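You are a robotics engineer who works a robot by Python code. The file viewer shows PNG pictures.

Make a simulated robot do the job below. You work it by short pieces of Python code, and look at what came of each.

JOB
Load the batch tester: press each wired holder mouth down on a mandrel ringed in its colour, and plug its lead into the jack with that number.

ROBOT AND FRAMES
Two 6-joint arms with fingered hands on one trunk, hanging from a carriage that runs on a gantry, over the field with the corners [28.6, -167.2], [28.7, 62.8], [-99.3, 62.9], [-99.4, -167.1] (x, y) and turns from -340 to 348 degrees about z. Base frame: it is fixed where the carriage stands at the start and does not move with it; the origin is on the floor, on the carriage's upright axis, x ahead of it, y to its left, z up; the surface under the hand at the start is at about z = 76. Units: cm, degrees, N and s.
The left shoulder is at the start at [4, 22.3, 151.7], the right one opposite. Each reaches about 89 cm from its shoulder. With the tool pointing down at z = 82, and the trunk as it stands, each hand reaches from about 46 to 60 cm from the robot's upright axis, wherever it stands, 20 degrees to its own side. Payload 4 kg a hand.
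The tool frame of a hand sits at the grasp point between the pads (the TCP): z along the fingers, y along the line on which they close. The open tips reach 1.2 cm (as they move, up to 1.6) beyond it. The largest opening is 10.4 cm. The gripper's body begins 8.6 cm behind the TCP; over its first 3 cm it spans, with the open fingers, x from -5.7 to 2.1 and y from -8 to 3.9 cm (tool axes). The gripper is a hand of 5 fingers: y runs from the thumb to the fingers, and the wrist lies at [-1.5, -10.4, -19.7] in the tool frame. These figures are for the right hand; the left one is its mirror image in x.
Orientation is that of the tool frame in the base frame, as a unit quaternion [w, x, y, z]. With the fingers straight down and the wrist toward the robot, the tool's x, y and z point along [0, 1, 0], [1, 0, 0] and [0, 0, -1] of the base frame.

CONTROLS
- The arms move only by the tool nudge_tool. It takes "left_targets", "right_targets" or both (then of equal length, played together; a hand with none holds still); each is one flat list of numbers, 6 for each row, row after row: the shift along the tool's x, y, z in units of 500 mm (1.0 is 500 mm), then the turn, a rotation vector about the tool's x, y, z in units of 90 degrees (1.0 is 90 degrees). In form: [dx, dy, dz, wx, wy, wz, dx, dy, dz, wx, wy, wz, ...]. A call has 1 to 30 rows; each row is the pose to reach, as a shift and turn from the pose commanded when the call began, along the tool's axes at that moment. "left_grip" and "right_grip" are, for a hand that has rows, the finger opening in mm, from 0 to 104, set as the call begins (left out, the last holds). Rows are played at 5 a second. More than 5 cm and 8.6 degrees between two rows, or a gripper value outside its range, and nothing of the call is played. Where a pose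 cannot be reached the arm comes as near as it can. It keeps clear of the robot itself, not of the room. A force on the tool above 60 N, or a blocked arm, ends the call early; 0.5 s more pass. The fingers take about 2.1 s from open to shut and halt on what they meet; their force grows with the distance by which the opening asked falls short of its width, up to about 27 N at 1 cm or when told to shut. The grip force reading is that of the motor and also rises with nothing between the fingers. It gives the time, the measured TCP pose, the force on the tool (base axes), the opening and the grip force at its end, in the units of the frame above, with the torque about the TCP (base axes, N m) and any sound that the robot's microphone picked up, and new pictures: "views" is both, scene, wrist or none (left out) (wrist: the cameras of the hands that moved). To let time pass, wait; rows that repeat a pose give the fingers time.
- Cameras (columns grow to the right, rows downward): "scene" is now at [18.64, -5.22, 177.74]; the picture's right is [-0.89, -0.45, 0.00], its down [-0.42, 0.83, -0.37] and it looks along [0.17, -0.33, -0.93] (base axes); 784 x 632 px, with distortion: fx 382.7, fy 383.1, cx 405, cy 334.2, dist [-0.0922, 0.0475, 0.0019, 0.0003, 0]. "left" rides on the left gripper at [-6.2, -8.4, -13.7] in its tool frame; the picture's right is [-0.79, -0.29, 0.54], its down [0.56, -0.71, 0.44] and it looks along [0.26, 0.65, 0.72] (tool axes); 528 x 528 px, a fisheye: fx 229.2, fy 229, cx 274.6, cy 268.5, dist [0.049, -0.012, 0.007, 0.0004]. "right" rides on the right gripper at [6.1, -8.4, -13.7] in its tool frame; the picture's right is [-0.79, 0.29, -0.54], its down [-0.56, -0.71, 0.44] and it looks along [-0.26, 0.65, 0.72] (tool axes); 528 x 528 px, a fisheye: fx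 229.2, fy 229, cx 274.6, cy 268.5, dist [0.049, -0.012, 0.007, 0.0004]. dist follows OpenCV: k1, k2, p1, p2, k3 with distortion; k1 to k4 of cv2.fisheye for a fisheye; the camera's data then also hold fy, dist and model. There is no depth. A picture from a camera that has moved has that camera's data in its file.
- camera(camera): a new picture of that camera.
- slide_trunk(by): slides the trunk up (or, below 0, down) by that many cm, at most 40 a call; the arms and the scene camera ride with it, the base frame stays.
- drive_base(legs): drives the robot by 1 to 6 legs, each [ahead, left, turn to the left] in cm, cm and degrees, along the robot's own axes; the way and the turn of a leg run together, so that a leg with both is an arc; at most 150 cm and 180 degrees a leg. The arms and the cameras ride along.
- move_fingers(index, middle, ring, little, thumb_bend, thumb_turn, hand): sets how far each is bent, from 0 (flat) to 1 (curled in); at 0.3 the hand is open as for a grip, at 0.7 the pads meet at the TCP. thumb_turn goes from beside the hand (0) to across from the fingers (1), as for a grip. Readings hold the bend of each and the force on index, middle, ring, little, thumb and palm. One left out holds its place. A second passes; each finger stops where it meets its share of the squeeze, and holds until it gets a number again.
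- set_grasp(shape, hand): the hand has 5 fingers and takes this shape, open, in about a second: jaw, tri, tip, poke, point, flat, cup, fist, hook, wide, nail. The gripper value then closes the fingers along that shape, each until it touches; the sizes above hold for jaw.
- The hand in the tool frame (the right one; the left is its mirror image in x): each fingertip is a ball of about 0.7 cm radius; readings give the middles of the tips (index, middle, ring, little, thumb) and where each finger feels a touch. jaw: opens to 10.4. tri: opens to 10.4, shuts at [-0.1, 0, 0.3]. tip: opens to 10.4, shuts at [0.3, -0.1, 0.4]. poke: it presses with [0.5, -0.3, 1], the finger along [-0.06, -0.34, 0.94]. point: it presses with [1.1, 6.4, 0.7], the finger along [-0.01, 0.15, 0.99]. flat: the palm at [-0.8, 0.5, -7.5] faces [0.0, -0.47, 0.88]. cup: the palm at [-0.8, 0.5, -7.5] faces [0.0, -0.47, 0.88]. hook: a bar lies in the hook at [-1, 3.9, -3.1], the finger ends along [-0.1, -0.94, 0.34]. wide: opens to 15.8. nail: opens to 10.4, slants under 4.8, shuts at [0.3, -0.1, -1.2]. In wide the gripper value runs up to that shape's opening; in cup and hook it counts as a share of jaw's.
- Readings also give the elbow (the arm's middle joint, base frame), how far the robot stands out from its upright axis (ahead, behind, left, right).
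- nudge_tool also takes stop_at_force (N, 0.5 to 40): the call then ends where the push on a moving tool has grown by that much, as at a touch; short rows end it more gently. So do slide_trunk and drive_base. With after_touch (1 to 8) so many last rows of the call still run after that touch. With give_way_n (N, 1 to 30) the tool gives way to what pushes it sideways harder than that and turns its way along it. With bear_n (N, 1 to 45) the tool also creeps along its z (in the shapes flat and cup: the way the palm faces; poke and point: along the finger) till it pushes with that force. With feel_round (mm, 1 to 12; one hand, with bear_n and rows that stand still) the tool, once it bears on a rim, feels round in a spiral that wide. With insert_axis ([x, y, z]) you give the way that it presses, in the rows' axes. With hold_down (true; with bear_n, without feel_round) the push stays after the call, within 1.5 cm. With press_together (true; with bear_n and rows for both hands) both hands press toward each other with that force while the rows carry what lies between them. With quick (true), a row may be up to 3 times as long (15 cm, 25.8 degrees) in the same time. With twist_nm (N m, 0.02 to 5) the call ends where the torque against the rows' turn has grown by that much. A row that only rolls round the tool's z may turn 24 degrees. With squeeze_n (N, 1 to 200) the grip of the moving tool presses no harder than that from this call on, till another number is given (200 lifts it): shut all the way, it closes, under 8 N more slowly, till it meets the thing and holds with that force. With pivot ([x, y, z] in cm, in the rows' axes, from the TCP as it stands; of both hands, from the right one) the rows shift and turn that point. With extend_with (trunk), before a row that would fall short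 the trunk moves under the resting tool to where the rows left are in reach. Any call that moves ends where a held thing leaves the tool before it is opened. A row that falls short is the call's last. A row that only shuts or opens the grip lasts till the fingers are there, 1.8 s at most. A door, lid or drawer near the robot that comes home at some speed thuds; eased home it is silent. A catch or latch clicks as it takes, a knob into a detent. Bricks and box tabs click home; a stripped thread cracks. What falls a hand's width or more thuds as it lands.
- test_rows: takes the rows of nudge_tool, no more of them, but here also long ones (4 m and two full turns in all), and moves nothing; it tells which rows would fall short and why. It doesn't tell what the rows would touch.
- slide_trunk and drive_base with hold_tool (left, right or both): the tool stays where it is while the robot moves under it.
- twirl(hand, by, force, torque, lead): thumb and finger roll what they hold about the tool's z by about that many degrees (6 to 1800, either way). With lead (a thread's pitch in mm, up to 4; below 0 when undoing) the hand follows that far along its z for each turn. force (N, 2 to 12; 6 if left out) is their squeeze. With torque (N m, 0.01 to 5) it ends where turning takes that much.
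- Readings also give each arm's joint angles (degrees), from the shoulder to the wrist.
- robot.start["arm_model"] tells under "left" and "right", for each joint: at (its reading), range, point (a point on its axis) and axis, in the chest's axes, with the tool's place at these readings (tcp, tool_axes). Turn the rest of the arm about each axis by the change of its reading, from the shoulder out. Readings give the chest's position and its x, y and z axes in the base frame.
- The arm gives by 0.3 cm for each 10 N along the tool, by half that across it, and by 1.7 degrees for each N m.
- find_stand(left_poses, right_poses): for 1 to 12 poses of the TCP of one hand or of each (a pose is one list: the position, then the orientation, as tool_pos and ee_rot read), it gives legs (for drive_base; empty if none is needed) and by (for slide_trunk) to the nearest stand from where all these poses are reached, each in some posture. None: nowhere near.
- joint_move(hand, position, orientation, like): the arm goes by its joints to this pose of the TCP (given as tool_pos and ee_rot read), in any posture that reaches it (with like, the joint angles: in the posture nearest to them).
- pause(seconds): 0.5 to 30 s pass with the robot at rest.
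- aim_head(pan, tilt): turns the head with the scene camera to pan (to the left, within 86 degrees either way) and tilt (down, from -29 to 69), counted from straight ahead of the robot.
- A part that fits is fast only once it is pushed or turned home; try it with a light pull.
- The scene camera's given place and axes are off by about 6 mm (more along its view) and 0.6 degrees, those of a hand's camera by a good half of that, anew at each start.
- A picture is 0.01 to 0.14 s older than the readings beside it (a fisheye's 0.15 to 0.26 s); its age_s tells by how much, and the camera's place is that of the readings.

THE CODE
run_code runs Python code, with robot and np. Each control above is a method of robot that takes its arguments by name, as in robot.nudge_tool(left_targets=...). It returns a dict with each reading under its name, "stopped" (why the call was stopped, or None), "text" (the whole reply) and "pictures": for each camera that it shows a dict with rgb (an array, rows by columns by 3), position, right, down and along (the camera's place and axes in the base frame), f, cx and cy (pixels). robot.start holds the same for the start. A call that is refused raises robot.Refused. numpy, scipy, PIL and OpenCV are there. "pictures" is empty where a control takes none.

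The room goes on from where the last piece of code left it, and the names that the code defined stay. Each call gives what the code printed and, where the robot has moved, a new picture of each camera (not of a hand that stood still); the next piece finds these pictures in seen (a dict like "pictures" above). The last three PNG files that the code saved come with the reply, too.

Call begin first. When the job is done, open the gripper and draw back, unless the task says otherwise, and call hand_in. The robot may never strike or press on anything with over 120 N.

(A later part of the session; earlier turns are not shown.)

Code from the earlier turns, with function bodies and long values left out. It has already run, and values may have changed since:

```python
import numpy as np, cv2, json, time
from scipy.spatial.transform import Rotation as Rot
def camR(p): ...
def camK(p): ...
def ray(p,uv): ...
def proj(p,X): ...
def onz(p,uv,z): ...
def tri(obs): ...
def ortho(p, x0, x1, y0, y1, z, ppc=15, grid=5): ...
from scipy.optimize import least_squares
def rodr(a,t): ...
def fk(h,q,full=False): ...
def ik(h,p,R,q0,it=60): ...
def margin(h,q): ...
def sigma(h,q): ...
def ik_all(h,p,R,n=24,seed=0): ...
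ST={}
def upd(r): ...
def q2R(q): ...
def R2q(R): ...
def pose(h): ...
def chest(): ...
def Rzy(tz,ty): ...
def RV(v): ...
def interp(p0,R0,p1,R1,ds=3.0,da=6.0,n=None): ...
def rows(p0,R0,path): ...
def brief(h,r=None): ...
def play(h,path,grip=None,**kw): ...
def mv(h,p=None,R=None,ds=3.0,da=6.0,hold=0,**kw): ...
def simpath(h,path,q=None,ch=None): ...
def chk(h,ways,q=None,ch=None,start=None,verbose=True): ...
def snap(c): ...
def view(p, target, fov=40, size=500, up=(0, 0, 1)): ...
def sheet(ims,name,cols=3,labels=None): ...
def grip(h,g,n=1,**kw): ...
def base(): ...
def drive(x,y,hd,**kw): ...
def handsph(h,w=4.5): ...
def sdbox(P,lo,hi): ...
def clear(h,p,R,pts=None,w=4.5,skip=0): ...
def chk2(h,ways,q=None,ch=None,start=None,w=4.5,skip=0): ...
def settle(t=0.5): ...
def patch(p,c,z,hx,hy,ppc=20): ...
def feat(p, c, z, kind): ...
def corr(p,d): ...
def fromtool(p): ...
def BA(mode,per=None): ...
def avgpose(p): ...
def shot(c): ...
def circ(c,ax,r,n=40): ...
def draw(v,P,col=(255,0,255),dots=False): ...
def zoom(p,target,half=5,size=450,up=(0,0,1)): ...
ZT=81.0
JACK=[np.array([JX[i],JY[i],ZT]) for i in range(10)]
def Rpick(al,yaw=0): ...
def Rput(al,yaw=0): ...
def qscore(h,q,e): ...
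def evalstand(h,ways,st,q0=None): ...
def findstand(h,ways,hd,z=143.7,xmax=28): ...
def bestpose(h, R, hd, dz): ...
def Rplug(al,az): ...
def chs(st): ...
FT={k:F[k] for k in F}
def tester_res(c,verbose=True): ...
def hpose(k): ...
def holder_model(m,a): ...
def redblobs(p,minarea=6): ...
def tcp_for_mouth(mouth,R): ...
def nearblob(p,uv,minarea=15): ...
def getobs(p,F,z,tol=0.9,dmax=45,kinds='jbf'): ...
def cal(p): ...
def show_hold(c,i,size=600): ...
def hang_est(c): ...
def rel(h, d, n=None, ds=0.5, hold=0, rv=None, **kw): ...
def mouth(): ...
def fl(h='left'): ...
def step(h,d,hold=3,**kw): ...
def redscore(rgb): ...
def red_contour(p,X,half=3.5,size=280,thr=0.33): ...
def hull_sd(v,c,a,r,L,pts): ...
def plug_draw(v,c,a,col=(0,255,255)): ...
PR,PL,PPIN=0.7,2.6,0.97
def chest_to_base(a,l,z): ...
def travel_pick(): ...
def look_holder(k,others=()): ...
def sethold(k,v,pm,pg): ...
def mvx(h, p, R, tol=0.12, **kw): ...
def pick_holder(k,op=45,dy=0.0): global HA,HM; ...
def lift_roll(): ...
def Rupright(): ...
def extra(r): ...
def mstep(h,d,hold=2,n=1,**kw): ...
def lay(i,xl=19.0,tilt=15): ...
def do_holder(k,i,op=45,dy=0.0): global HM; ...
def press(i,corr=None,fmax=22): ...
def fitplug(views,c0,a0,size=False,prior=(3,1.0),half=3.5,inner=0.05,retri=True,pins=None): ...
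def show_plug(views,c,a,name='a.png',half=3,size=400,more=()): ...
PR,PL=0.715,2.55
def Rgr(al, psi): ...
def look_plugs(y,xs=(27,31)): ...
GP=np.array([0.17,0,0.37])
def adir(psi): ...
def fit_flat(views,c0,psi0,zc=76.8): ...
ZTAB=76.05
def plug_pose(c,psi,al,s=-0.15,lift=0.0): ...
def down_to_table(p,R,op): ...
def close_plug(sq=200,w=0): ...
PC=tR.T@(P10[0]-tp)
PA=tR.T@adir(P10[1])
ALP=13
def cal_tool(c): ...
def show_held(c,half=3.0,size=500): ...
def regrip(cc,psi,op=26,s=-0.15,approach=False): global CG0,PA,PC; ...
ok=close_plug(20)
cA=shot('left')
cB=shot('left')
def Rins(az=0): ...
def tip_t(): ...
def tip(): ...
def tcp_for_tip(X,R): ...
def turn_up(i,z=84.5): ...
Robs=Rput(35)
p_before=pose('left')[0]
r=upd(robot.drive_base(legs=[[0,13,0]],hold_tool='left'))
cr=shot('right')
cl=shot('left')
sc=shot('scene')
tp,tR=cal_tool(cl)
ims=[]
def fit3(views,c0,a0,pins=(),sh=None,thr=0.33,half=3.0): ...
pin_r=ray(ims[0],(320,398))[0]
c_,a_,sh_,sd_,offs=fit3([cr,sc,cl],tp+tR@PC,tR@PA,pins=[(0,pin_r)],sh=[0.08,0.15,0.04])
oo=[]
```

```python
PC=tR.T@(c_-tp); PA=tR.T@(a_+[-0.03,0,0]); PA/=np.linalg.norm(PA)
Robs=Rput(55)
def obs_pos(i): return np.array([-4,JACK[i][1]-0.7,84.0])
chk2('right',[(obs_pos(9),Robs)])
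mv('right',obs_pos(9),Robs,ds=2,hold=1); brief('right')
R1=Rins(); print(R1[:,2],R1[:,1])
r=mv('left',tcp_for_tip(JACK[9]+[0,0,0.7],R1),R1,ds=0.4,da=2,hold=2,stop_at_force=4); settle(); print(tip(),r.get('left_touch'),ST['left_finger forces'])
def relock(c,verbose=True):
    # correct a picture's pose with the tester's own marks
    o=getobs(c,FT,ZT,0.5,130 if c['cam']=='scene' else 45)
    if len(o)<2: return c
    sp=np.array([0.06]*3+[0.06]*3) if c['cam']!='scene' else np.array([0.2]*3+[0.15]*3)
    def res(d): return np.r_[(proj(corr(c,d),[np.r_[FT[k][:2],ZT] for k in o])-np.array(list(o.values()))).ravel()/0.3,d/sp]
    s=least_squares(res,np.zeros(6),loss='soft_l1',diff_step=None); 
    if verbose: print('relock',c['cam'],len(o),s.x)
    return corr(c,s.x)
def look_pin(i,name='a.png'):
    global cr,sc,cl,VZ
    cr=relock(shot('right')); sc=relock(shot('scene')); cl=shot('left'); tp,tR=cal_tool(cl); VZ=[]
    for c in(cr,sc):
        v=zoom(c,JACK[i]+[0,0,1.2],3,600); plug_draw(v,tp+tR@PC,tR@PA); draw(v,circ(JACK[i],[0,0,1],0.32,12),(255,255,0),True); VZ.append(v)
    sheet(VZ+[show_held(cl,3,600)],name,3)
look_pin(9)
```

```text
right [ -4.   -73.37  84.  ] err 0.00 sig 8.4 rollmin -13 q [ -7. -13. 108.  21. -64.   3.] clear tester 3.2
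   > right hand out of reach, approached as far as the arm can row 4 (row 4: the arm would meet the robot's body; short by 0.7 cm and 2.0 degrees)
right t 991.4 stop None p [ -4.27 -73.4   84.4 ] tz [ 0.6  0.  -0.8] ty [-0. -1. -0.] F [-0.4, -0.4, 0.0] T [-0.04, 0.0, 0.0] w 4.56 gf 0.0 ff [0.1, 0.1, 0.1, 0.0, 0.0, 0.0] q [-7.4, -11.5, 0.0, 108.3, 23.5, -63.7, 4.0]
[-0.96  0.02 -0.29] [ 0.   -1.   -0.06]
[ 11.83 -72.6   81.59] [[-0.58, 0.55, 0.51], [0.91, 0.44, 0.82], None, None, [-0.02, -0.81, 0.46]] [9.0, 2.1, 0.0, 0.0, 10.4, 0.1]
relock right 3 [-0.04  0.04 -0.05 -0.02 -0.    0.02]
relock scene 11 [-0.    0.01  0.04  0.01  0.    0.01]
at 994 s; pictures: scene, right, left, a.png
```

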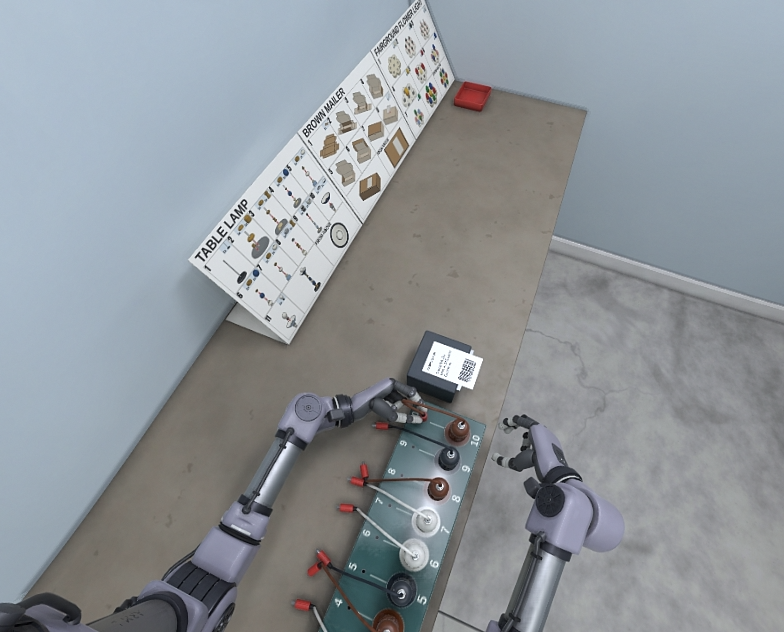

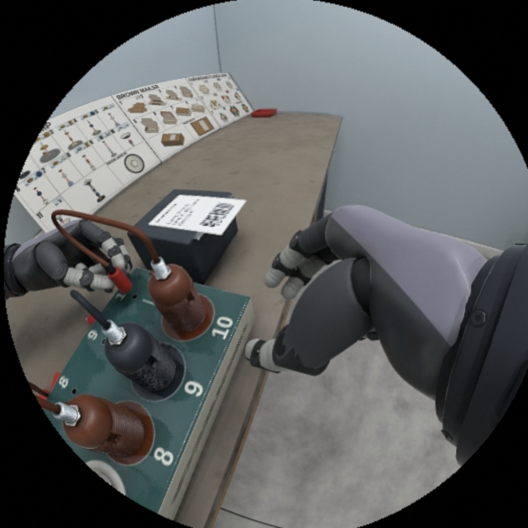

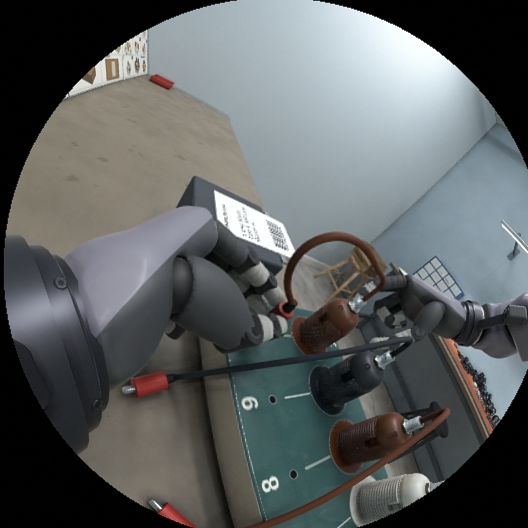

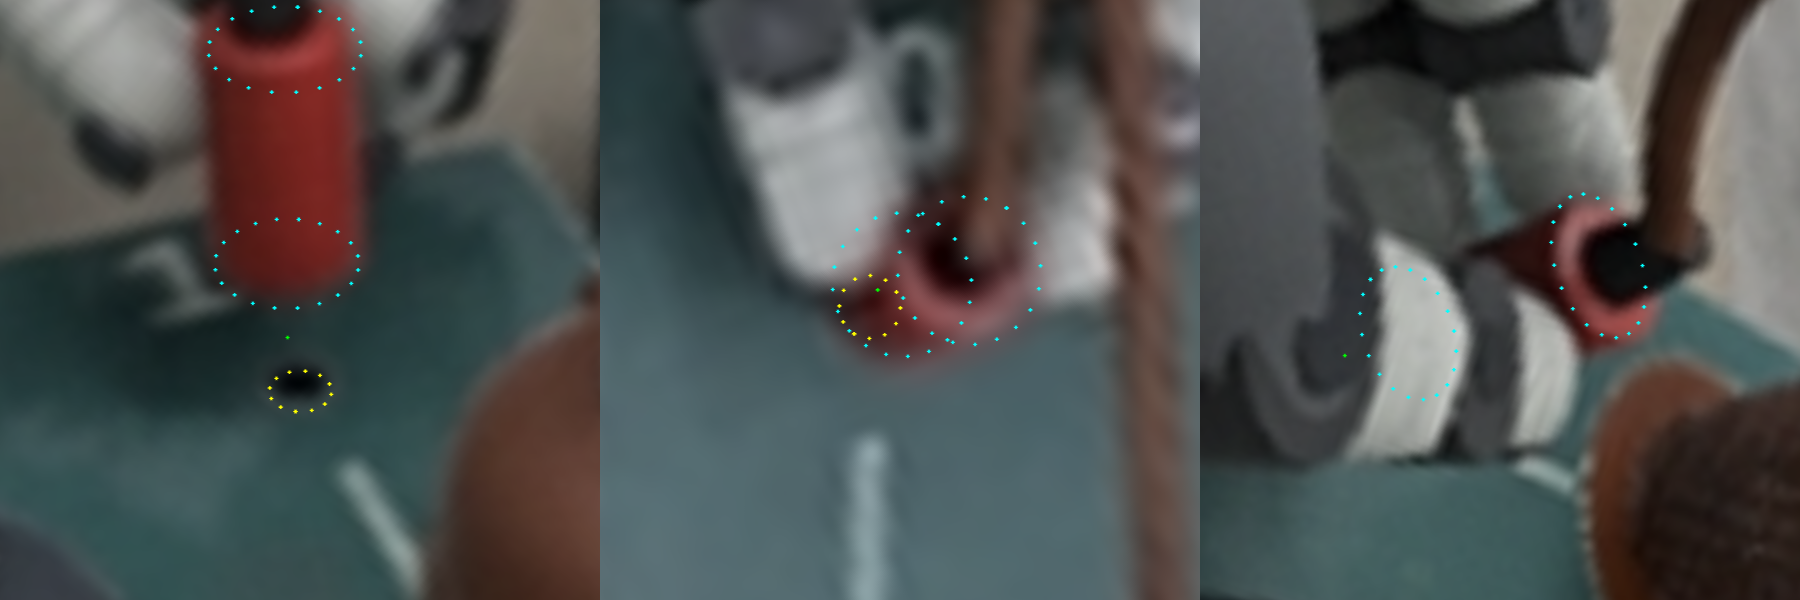

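```python
def fit_now(i,show=True,pins=()):
    tp,tR=cal_tool(cl)
    c_,a_,sh_,sd_,offs=fit3([cr,sc,cl],tp+tR@PC,tR@PA,pins=pins,sh=[0.03,0.06,0.08],thr=0.30)
    T=c_+a_*(PL/2+PPIN); print('centre',c_,'axis',a_,'tip-jack',T-JACK[i],'sd',sd_,'shifts',sh_.ravel(),'in tool',tR.T@(c_-tp),tR.T@a_)
    if show:
        oo=[]
        for c,o in zip((cr,sc,cl),offs):
            v=zoom(c,c_,2.6,450,up=(0,0,1)); plug_draw(v,c_+o,a_); draw(v,circ(JACK[i],[0,0,1],0.32,12),(255,255,0),True); oo.append(v)
        sheet(oo,'a.png',3)
    return c_,a_,T
c_,a_,T=fit_now(9)
```

```text
centre [ 11.93 -72.57  84.01] axis [ 0.01 -0.06 -1.  ] tip-jack [ 0.22 -0.03  0.77] sd [0.06 0.04 0.06 0.05 0.03] shifts [ 0.   -0.    0.   -0.    0.01  0.01] in tool [ 0.25 -0.03  0.93] [0.95 0.11 0.28]
at 994 s; pictures: a.png
```

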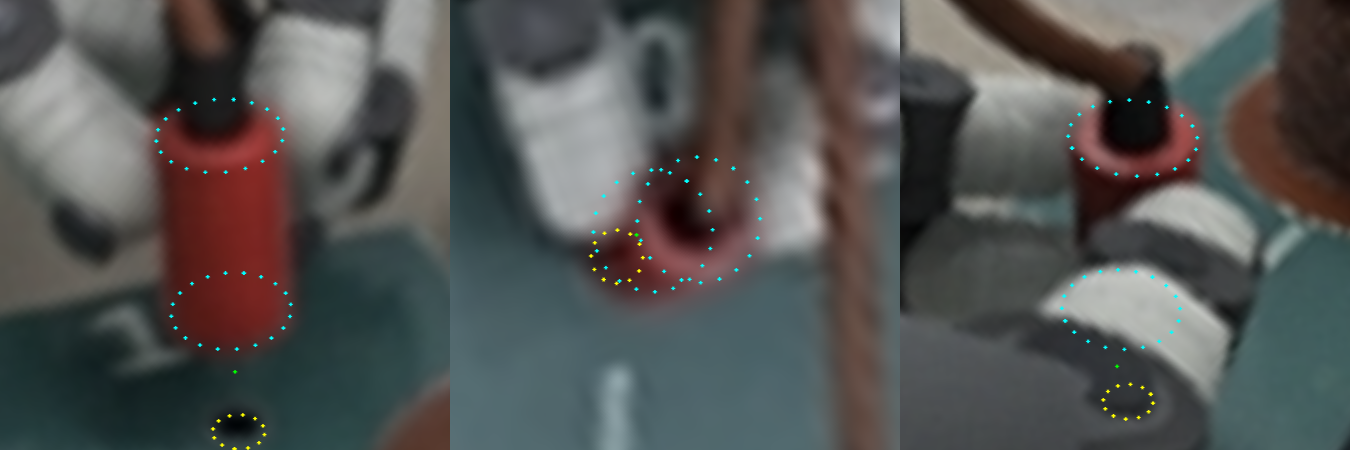

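```python
zt=0.77
rel('left',[-0.08,0.0,-0.4],n=2,hold=1); zt-=0.4
for k in range(9):
    Fm,r=mstep('left',[0,0,-0.15],hold=4); zt-=0.15
    print('tip z %.2f'%zt,Fm,ST['left_finger forces'],r.get('left_touch'))
    if Fm[2]>2.5 or r.get('heard'): break
look_pin(9)
```

```text
tip z 0.22 [-0.07 -0.2  -0.24] [9.2, 1.8, 0.1, 0.0, 10.5, 0.1] [[-0.59, 0.57, 0.52], [0.82, 0.49, 0.83], None, None, [-0.16, -0.79, 0.57]]
tip z 0.07 [ 0.18 -0.26 -0.08] [9.2, 1.7, 0.1, 0.0, 10.5, 0.0] [[-0.56, 0.52, 0.44], [0.76, 0.52, 0.94], None, None, [-0.13, -0.82, 0.55]]
tip z -0.08 [-0.27  0.   -0.14] [9.2, 1.7, 0.0, 0.0, 10.6, 0.0] [[-0.58, 0.57, 0.62], [0.76, 0.53, 0.9], None, None, [-0.09, -0.75, 0.53]]
   > stopped in row 4 (left hand) the held thing left the tool; the commanded pose is now the measured one
   > STOPPED stopped in row 4 (left hand): the held thing left the tool; the commanded pose is now the 
tip z -0.23 [0.19 0.15 0.46] [0.0, 0.0, 0.1, 0.0, 0.0, 0.0] None
tip z -0.38 [0.25 0.32 0.31] [0.1, 0.0, 0.0, 0.1, 0.0, 0.0] None
tip z -0.53 [0.92 0.46 1.44] [0.0, 0.1, 0.0, 0.1, 0.0, 0.1] None
tip z -0.68 [ 1.32 -0.03  2.38] [0.2, 0.0, 0.1, 0.0, 0.1, 0.1] None
tip z -0.83 [2.19 0.64 4.74] [0.1, 0.0, 0.0, 0.0, 0.0, 0.1] None
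relock right 4 [-0.03  0.08 -0.04 -0.02  0.01 -0.  ]
relock scene 11 [0.   0.02 0.06 0.01 0.   0.01]
at 1004 s; pictures: scene, left, a.png
```

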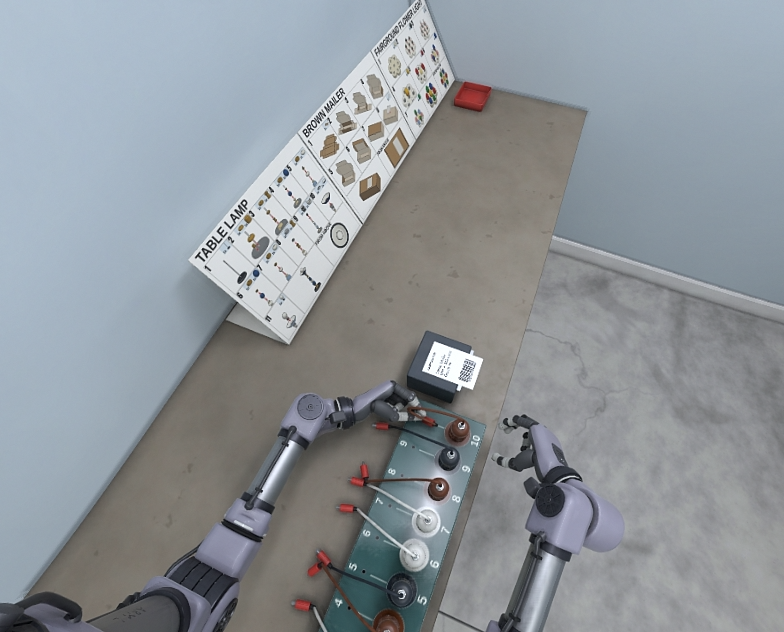

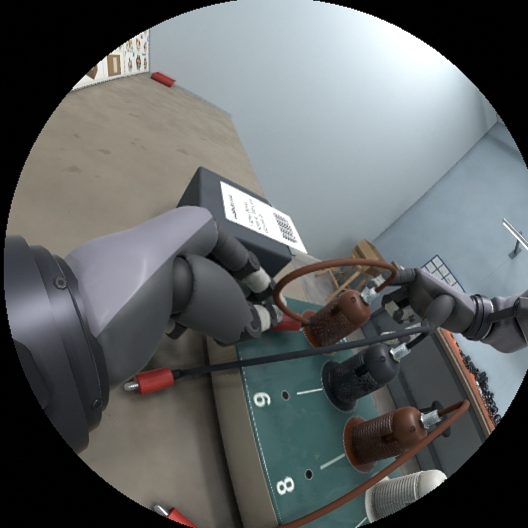

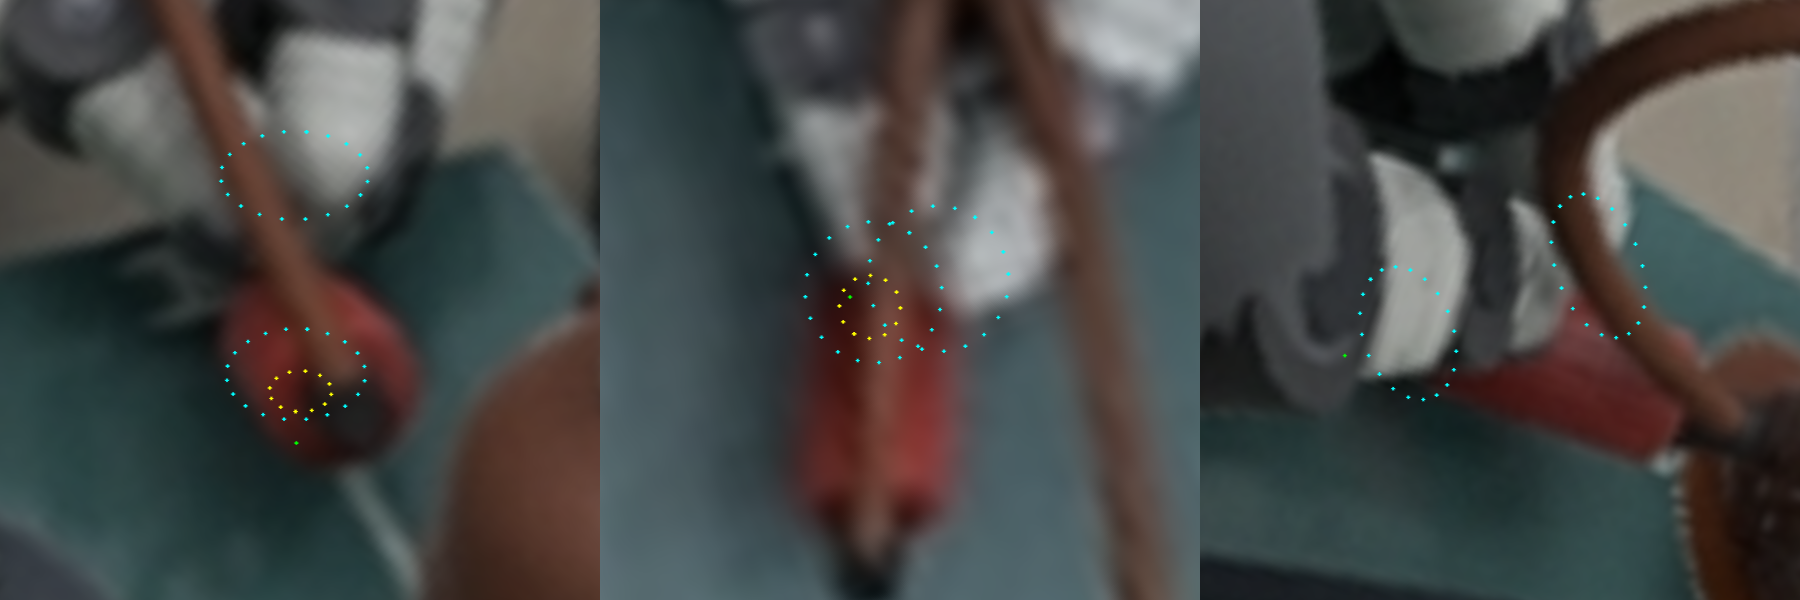

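```python
r=rel('left',[0.3,0,1.2],ds=0.3,hold=1); print(ST['left_force'])
r=rel('left',[5,0,2],ds=0.5,hold=1,grip=26); settle()
cl=shot('left'); cr=relock(shot('right')); sc=relock(shot('scene'))
sheet([zoom(c,JACK[9]+[-1,0,3],7,600) for c in(cr,sc,cl)],'a.png',3)
```

```text
[0.4, 0.6, -0.7]
relock right 5 [-0.03  0.08 -0.03 -0.05  0.02  0.  ]
relock scene 11 [0.   0.01 0.05 0.01 0.01 0.02]
at 1008 s; pictures: scene, left, a.png
```

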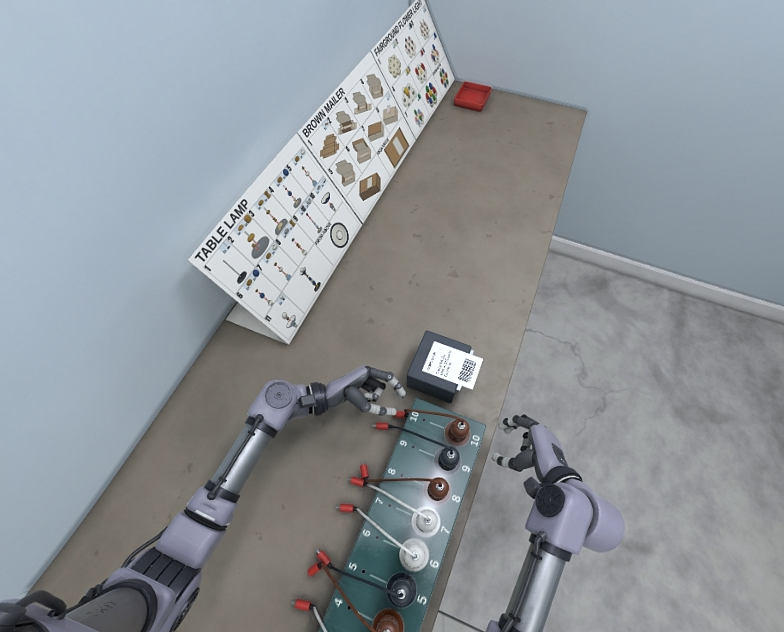

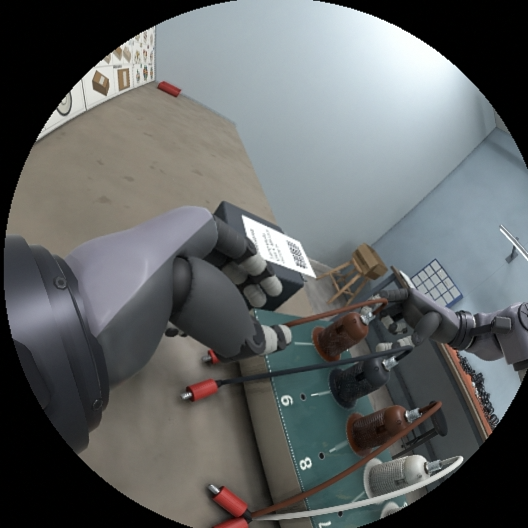

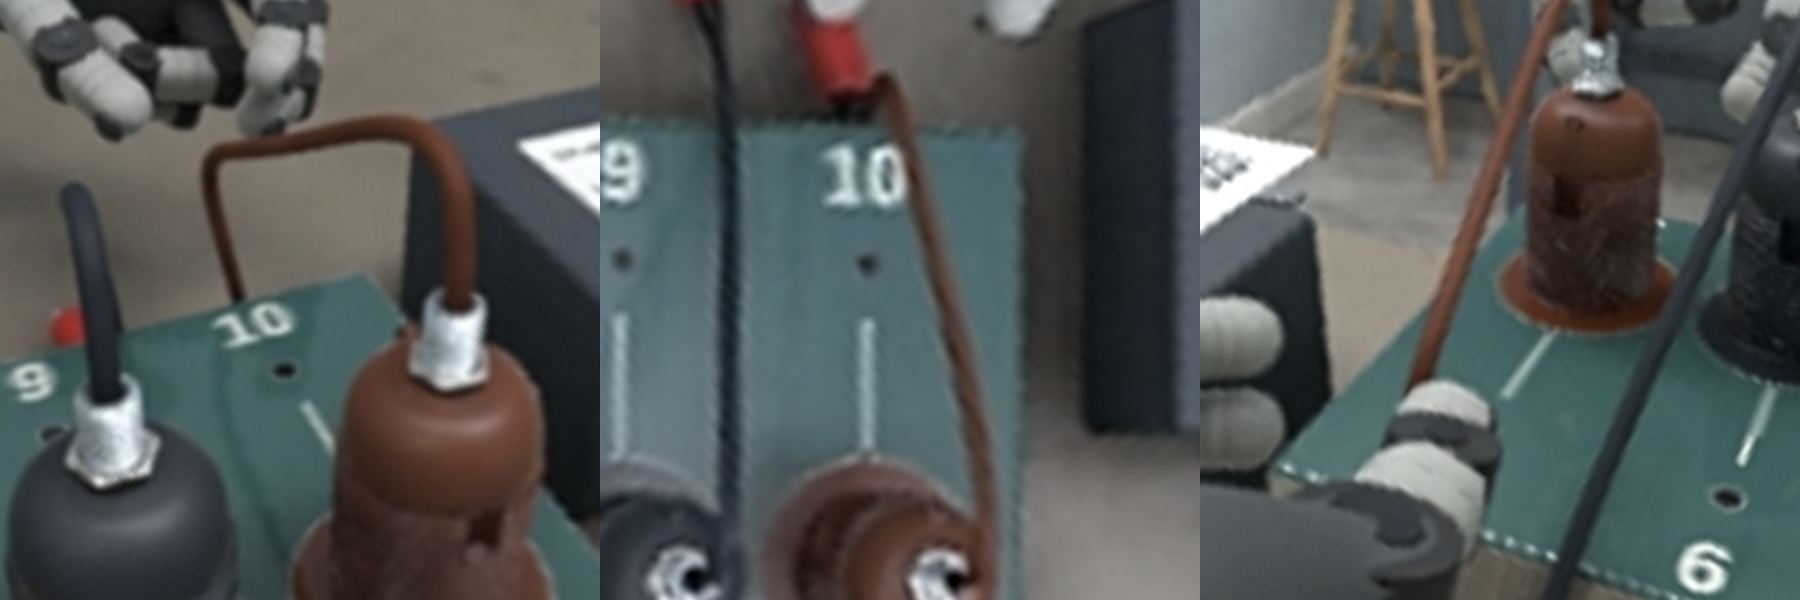

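```python
mv('right',pose('right')[0]+[-2,0,2],Rput(45))
mv('left',[27,-72,88],Rpick(30),ds=1.5)
r=upd(robot.drive_base(legs=[[0,-12.7,0]],hold_tool='left')); extra(r); print(base())
def look_plugs(y):
    Vs=[]
    for p,R in (([27,y-4,83],Rpick(30)),([27,y-10,85],Rpick(5))):
        mv('left',p,R,hold=1); settle(); Vs.append(relock(shot('left'),False))
    return Vs
V=look_plugs(-70)
P10=fit_flat(V,[18.8,-72.2],10); P9=fit_flat(V,[19.97,-69.08],18); print(P10,P9)
sheet(show_plug(V,P10[0],adir(P10[1]),name=None,half=4)+show_plug(V,P9[0],adir(P9[1]),name=None,half=4),'a.png',4)
```

```text
(np.float64(-7.69), np.float64(-29.15), np.float64(-89.98281126666174))
(array([ 17.26, -72.83,  76.8 ]), np.float64(16.55149336633792), np.float64(0.04720967074199755)) (array([ 19.89, -69.1 ,  76.8 ]), np.float64(18.391825824512924), np.float64(0.01259357084021765))
at 1018 s; pictures: scene, right, left, a.png
```

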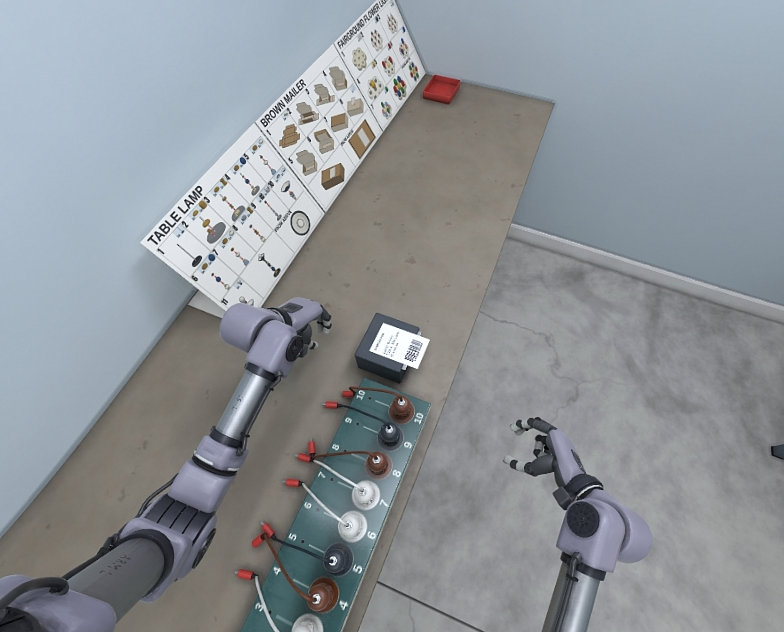

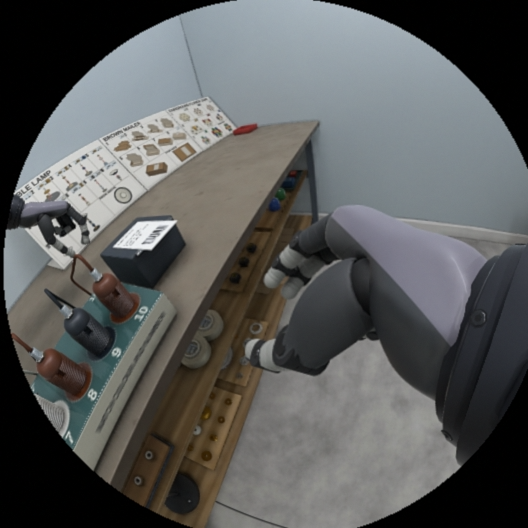

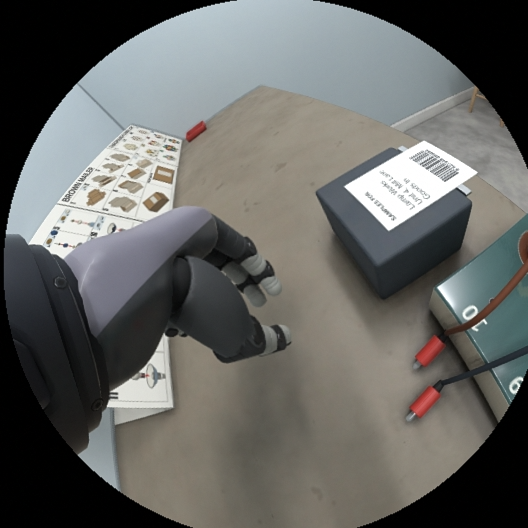

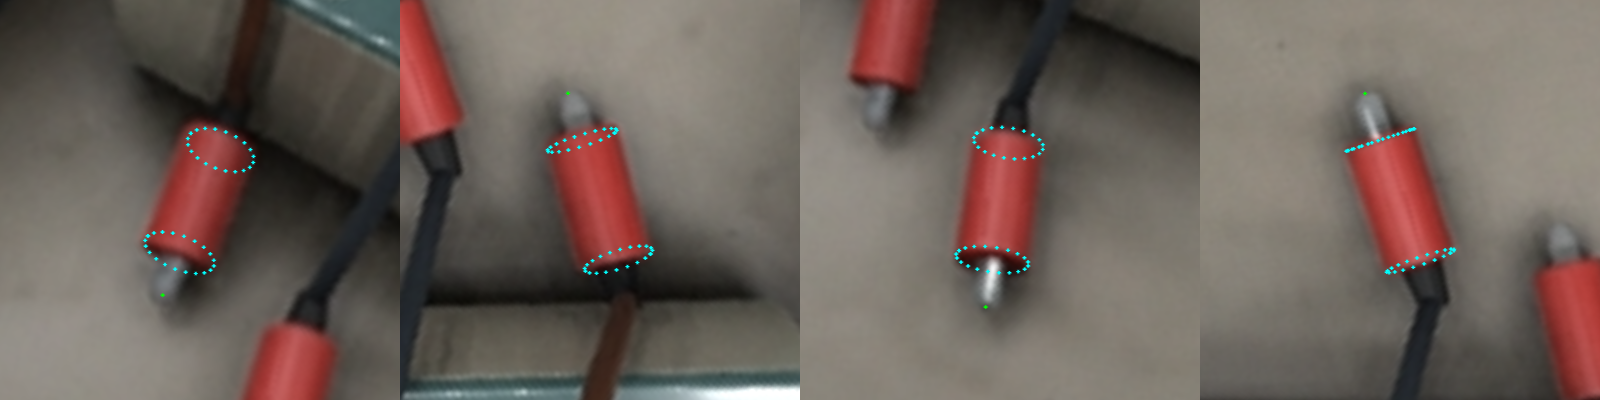

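```python
def relay(c,psi,c_new,psi_new,al=-15,s=0.0,op=24,via=None):
    p,R=plug_pose(c,psi,al,s)
    if not down_to_table(p,R,op): print('no clean table touch'); return False
    if not close_plug(8): return False
    p1,R1=plug_pose(c_new,psi_new,al,s)
    r=rel('left',[0,0,0.6],hold=1)
    if via is not None: r=mv('left',via,R,ds=0.5,stop_at_force=4)
    r=mv('left',p1+[0,0,0.7],R1,ds=0.4,da=4,hold=1,stop_at_force=4)
    if r['stopped']: return False
    r=mv('left',p1+[0,0,0.2],R1,ds=0.2,hold=2,stop_at_force=3)
    grip('left',op,4)
    r=rel('left',[1,0,5],ds=0.7,hold=1)
    return True
ok=relay(P10[0],P10[1],[19.8,-73.3],-3,al=-20,s=0.25,op=22)
V=look_plugs(-71)
P10=fit_flat(V,[19.8,-73.3],0); P9=fit_flat(V,[19.97,-69.08],18); print(P10,P9)
sheet(show_plug(V,P10[0],adir(P10[1]),name=None,half=4)+show_plug(V,P9[0],adir(P9[1]),name=None,half=4),'a.png',4)
```

```text
table touch dz 0.12 [ 0.33 -0.53  2.83] [None, [1.35, 1.67, 1.2], None, None, None]
closed w 1.05 touch [[-0.57, 0.66, 0.56], [0.99, 0.71, 0.52], None, None, [0.01, -0.75, 0.35]] ff [3.1, 2.0, 0.1, 0.0, 5.2, 0.0] F [0.53, -0.17, 0.57] tips [[-0.57, 1.22, 0.33], [0.99, 1.22, 0.43], [0.02, -1.39, 0.29]]
(array([ 17.38, -73.4 ,  76.8 ]), np.float64(0.24574580677568758), np.float64(0.046485551765255734)) (array([ 19.73, -68.57,  76.8 ]), np.float64(31.17332779381852), np.float64(0.046709730466064366))
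at 1040 s; pictures: scene, left, a.png
```

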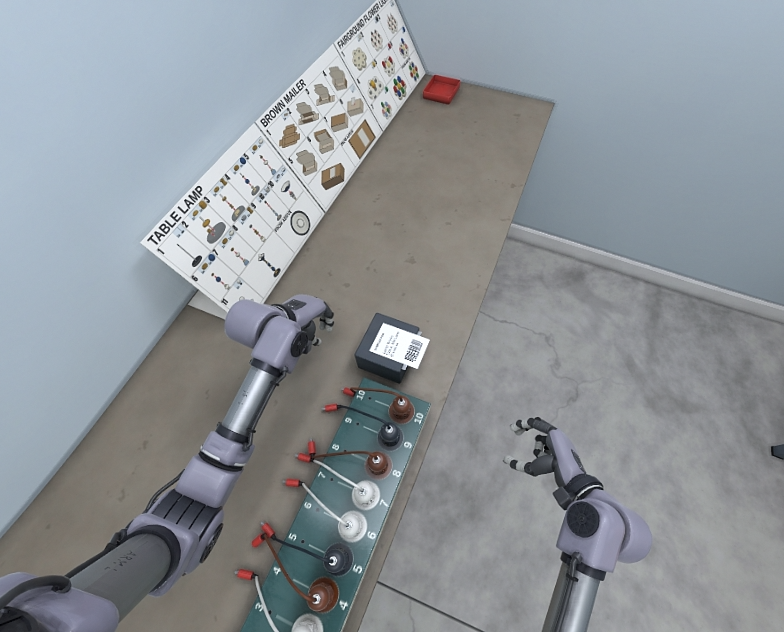

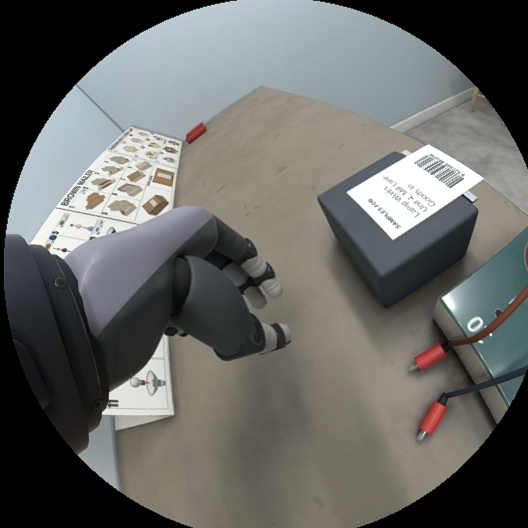

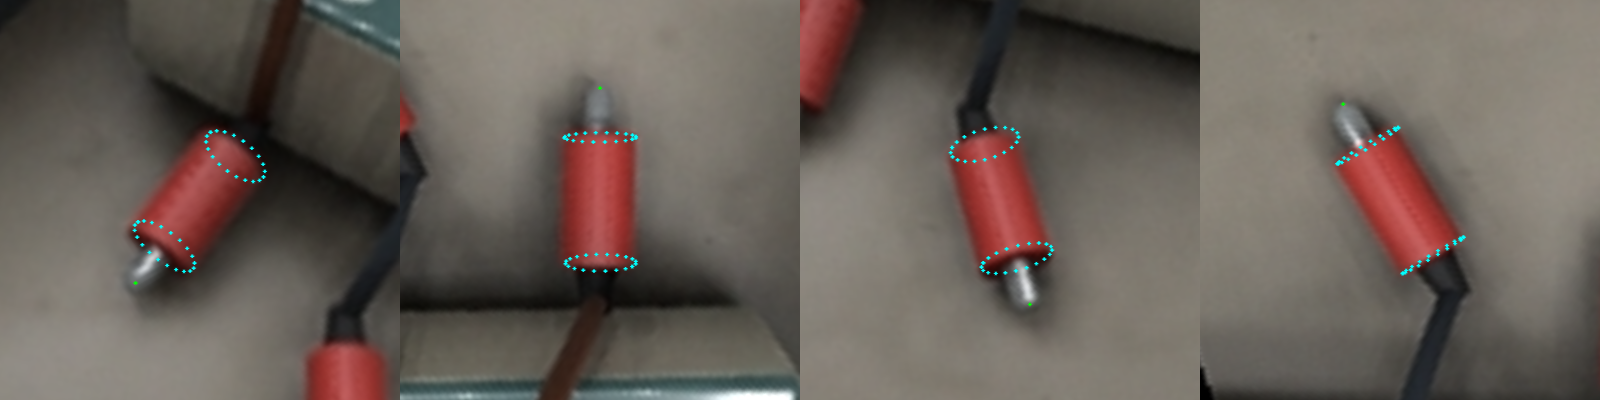

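```python
al=-18
p,R=plug_pose(P10[0],P10[1],al,0.15)
ok=down_to_table(p,R,22) and close_plug(12)
if ok:
    rel('left',[0,0,0.8],hold=1)
    p1,R1=plug_pose([20.0,-73.2],0,al,0.15); mv('left',p1+[0,0,1.0],R1,ds=0.5,hold=1,stop_at_force=4)
    for k in range(14):
        Fm,r=mstep('left',[0.25,0,0],hold=3)
        if r['stopped'] or np.linalg.norm(Fm)>2.5: break
    print(k,Fm,pose('left')[0],r.get('left_touch'))
    settle(1.0); cr=shot('right'); cl=shot('left')
    if not ST['stopped']:
        mv('left',p1+[0,0,0.8],R1,ds=0.4,hold=1); mv('left',p1+[0,0,0.2],R1,ds=0.2,hold=2,stop_at_force=3)
        grip('left',24,4); settle(); c3=shot('left')
        sheet([zoom(cl,[12,-73,84],10,600),zoom(c3,[12,-73,84],10,600),zoom(c3,[19,-73,77],4,600,up=(0,-1,0))],'a.png',3)
        print(fit_flat([c3],[19.5,-73.2],0))
```

```text
table touch dz 0.15 [-0.15 -0.05  4.24] [None, [1.37, 1.5, 1.11], None, None, None]
closed w 0.92 touch [[-0.65, 0.59, 0.57], [0.97, 0.74, 0.46], None, None, [0.09, -0.74, 0.45]] ff [4.1, 4.1, 0.1, 0.0, 7.7, 0.0] F [0.09, -0.12, 1.36] tips [[-0.57, 1.04, 0.34], [1.02, 1.14, 0.37], [0.02, -1.25, 0.35]]
13 [-0.94  0.44  0.46] [ 23.7  -72.97  78.39] [[-0.65, 0.59, 0.59], [1.0, 0.73, 0.39], None, None, [0.15, -0.83, 0.52]]
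(array([ 18.09, -73.  ,  76.8 ]), np.float64(3.552058217208264), np.float64(0.01843108897686547))
at 1073 s; pictures: scene, left, a.png
```

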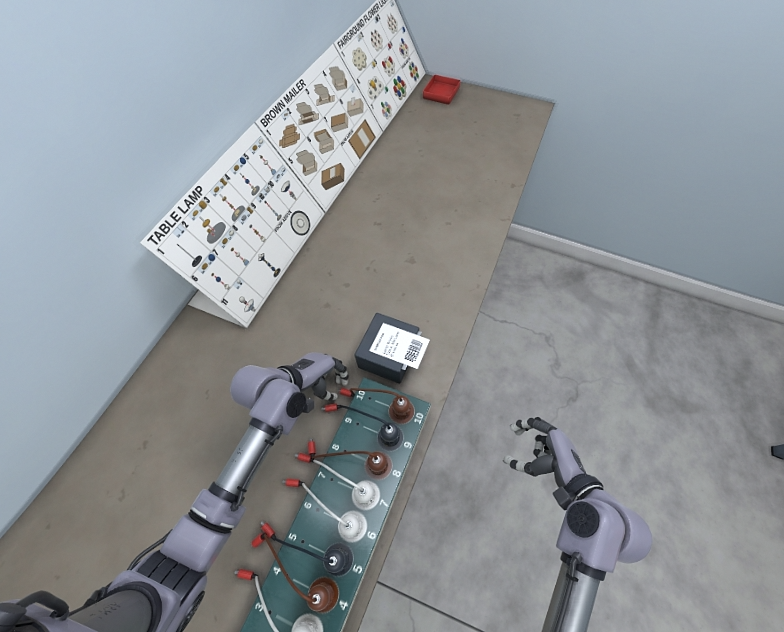

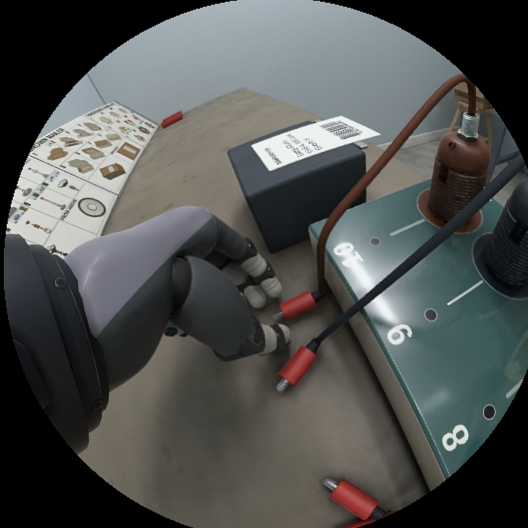

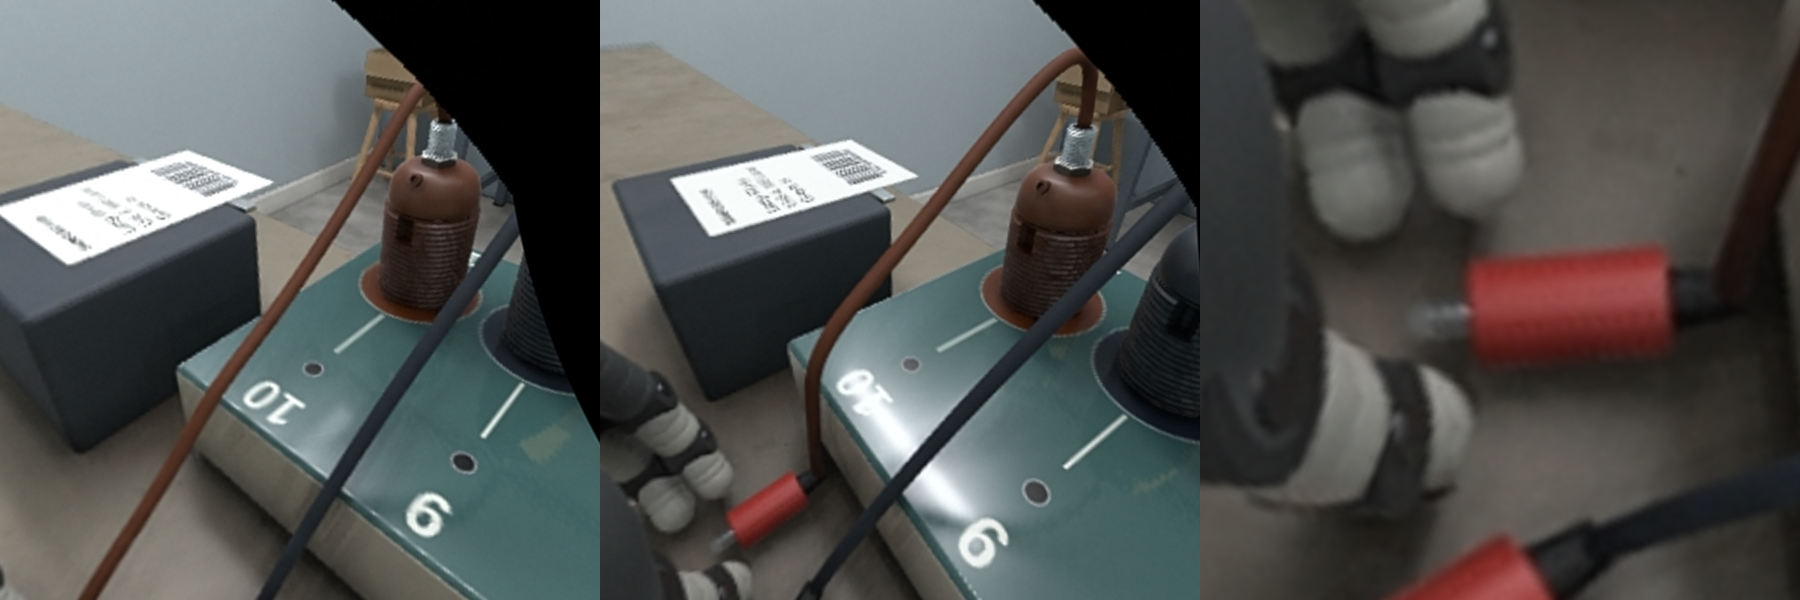

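```python
ALP=5
def plug_pose(c,psi,al,s=-0.15,lift=0.0,roll=0.0):
    R=RV(-roll*adir(psi))@Rgr(al,psi); G=np.array([c[0],c[1],ZTAB+0.12+0.72+0.82*abs(np.sin(np.radians(al)))+lift])+s*adir(psi)
    return G-R@GP,R
def regrip(cc,psi,op=22,s=-0.15,approach=False):
    global PC,PA,CG0
    p,R=plug_pose(cc,psi,ALP,s,roll=2)
    if approach:
        mv('left',p+[3,0,7],Rgr(0,psi),grip=op); 
        r=mv('left',p+[0.3,0,2.5],R,ds=1.0,da=3,stop_at_force=4)
        if r['stopped']: return False
    r=mv('left',p+[0,0,1.4 if approach else 0.9],R,ds=0.5,da=3,hold=2,stop_at_force=4)
    if r['stopped']: return False
    settle(0.5); cT=cal_tool(relock(shot('left'),False)); d=p-cT[0]; rv=np.degrees(Rot.from_matrix(R@cT[1].T).as_rotvec())
    r=rel('left',d+[0,0,0.35],rv=rv,ds=0.3,hold=2,stop_at_force=3)
    if r['stopped']: return False
    for k in range(7):
        Fm,r=mstep('left',[0,0,-0.12])
        if Fm[2]>1.0: break
    z=pose('left')[0][2]-p[2]; print('table touch dz %.2f'%z,Fm,r.get('left_touch'))
    if not(Fm[2]>1.0 and abs(z)<0.35): return False
    if Fm[2]>2: mstep('left',[0,0,0.03*(Fm[2]-1)],hold=1)
    CG0=shot('left'); PC=R.T@(cc-p); PA=R.T@adir(psi)
    return True
cc,psi,e=fit_flat([c3],[18.1,-73],3)
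rel('left',[0,0,1.7],hold=1,grip=24)
p,R=plug_pose(cc,psi,ALP,roll=2); print(R[:,1])
mv('left',p+[0.3,0,2.0],R,ds=0.5,da=3,stop_at_force=4)
ok=regrip(cc,psi,24); print(ok,PC,PA)
if ok:
    ok=close_plug(14); cA=shot('left')
    r=rel('left',[0.5,0,2.0],ds=0.4,hold=2); print(r.get('left_touch'),ST['left_finger forces']); settle(); cB=shot('left')
    sheet([show_held(CG0),show_held(cA),show_held(cB)],'a.png',3)
```

```text
[ 0.06 -1.    0.03]
table touch dz 0.06 [0.57 0.02 1.08] [None, None, None, None, [-0.25, -2.33, 1.16]]
True [ 0.31 -0.01  0.54] [ 1.   -0.    0.09]
closed w 0.85 touch [[-0.81, 0.71, 0.42], [0.99, 0.52, 0.55], None, None, [0.02, -0.88, 0.35]] ff [6.5, 6.7, 0.1, 0.0, 13.2, 0.0] F [-0.08, 0.22, 1.18] tips [[-0.64, 1.06, 0.4], [1.04, 0.96, 0.4], [0.02, -1.33, 0.3]]
[[-0.77, 0.66, 0.34], [1.04, 0.54, 0.49], None, None, [0.07, -0.88, 0.31]] [6.4, 6.3, 0.1, 0.0, 13.0, 0.0]
at 1086 s; pictures: scene, left, a.png
```

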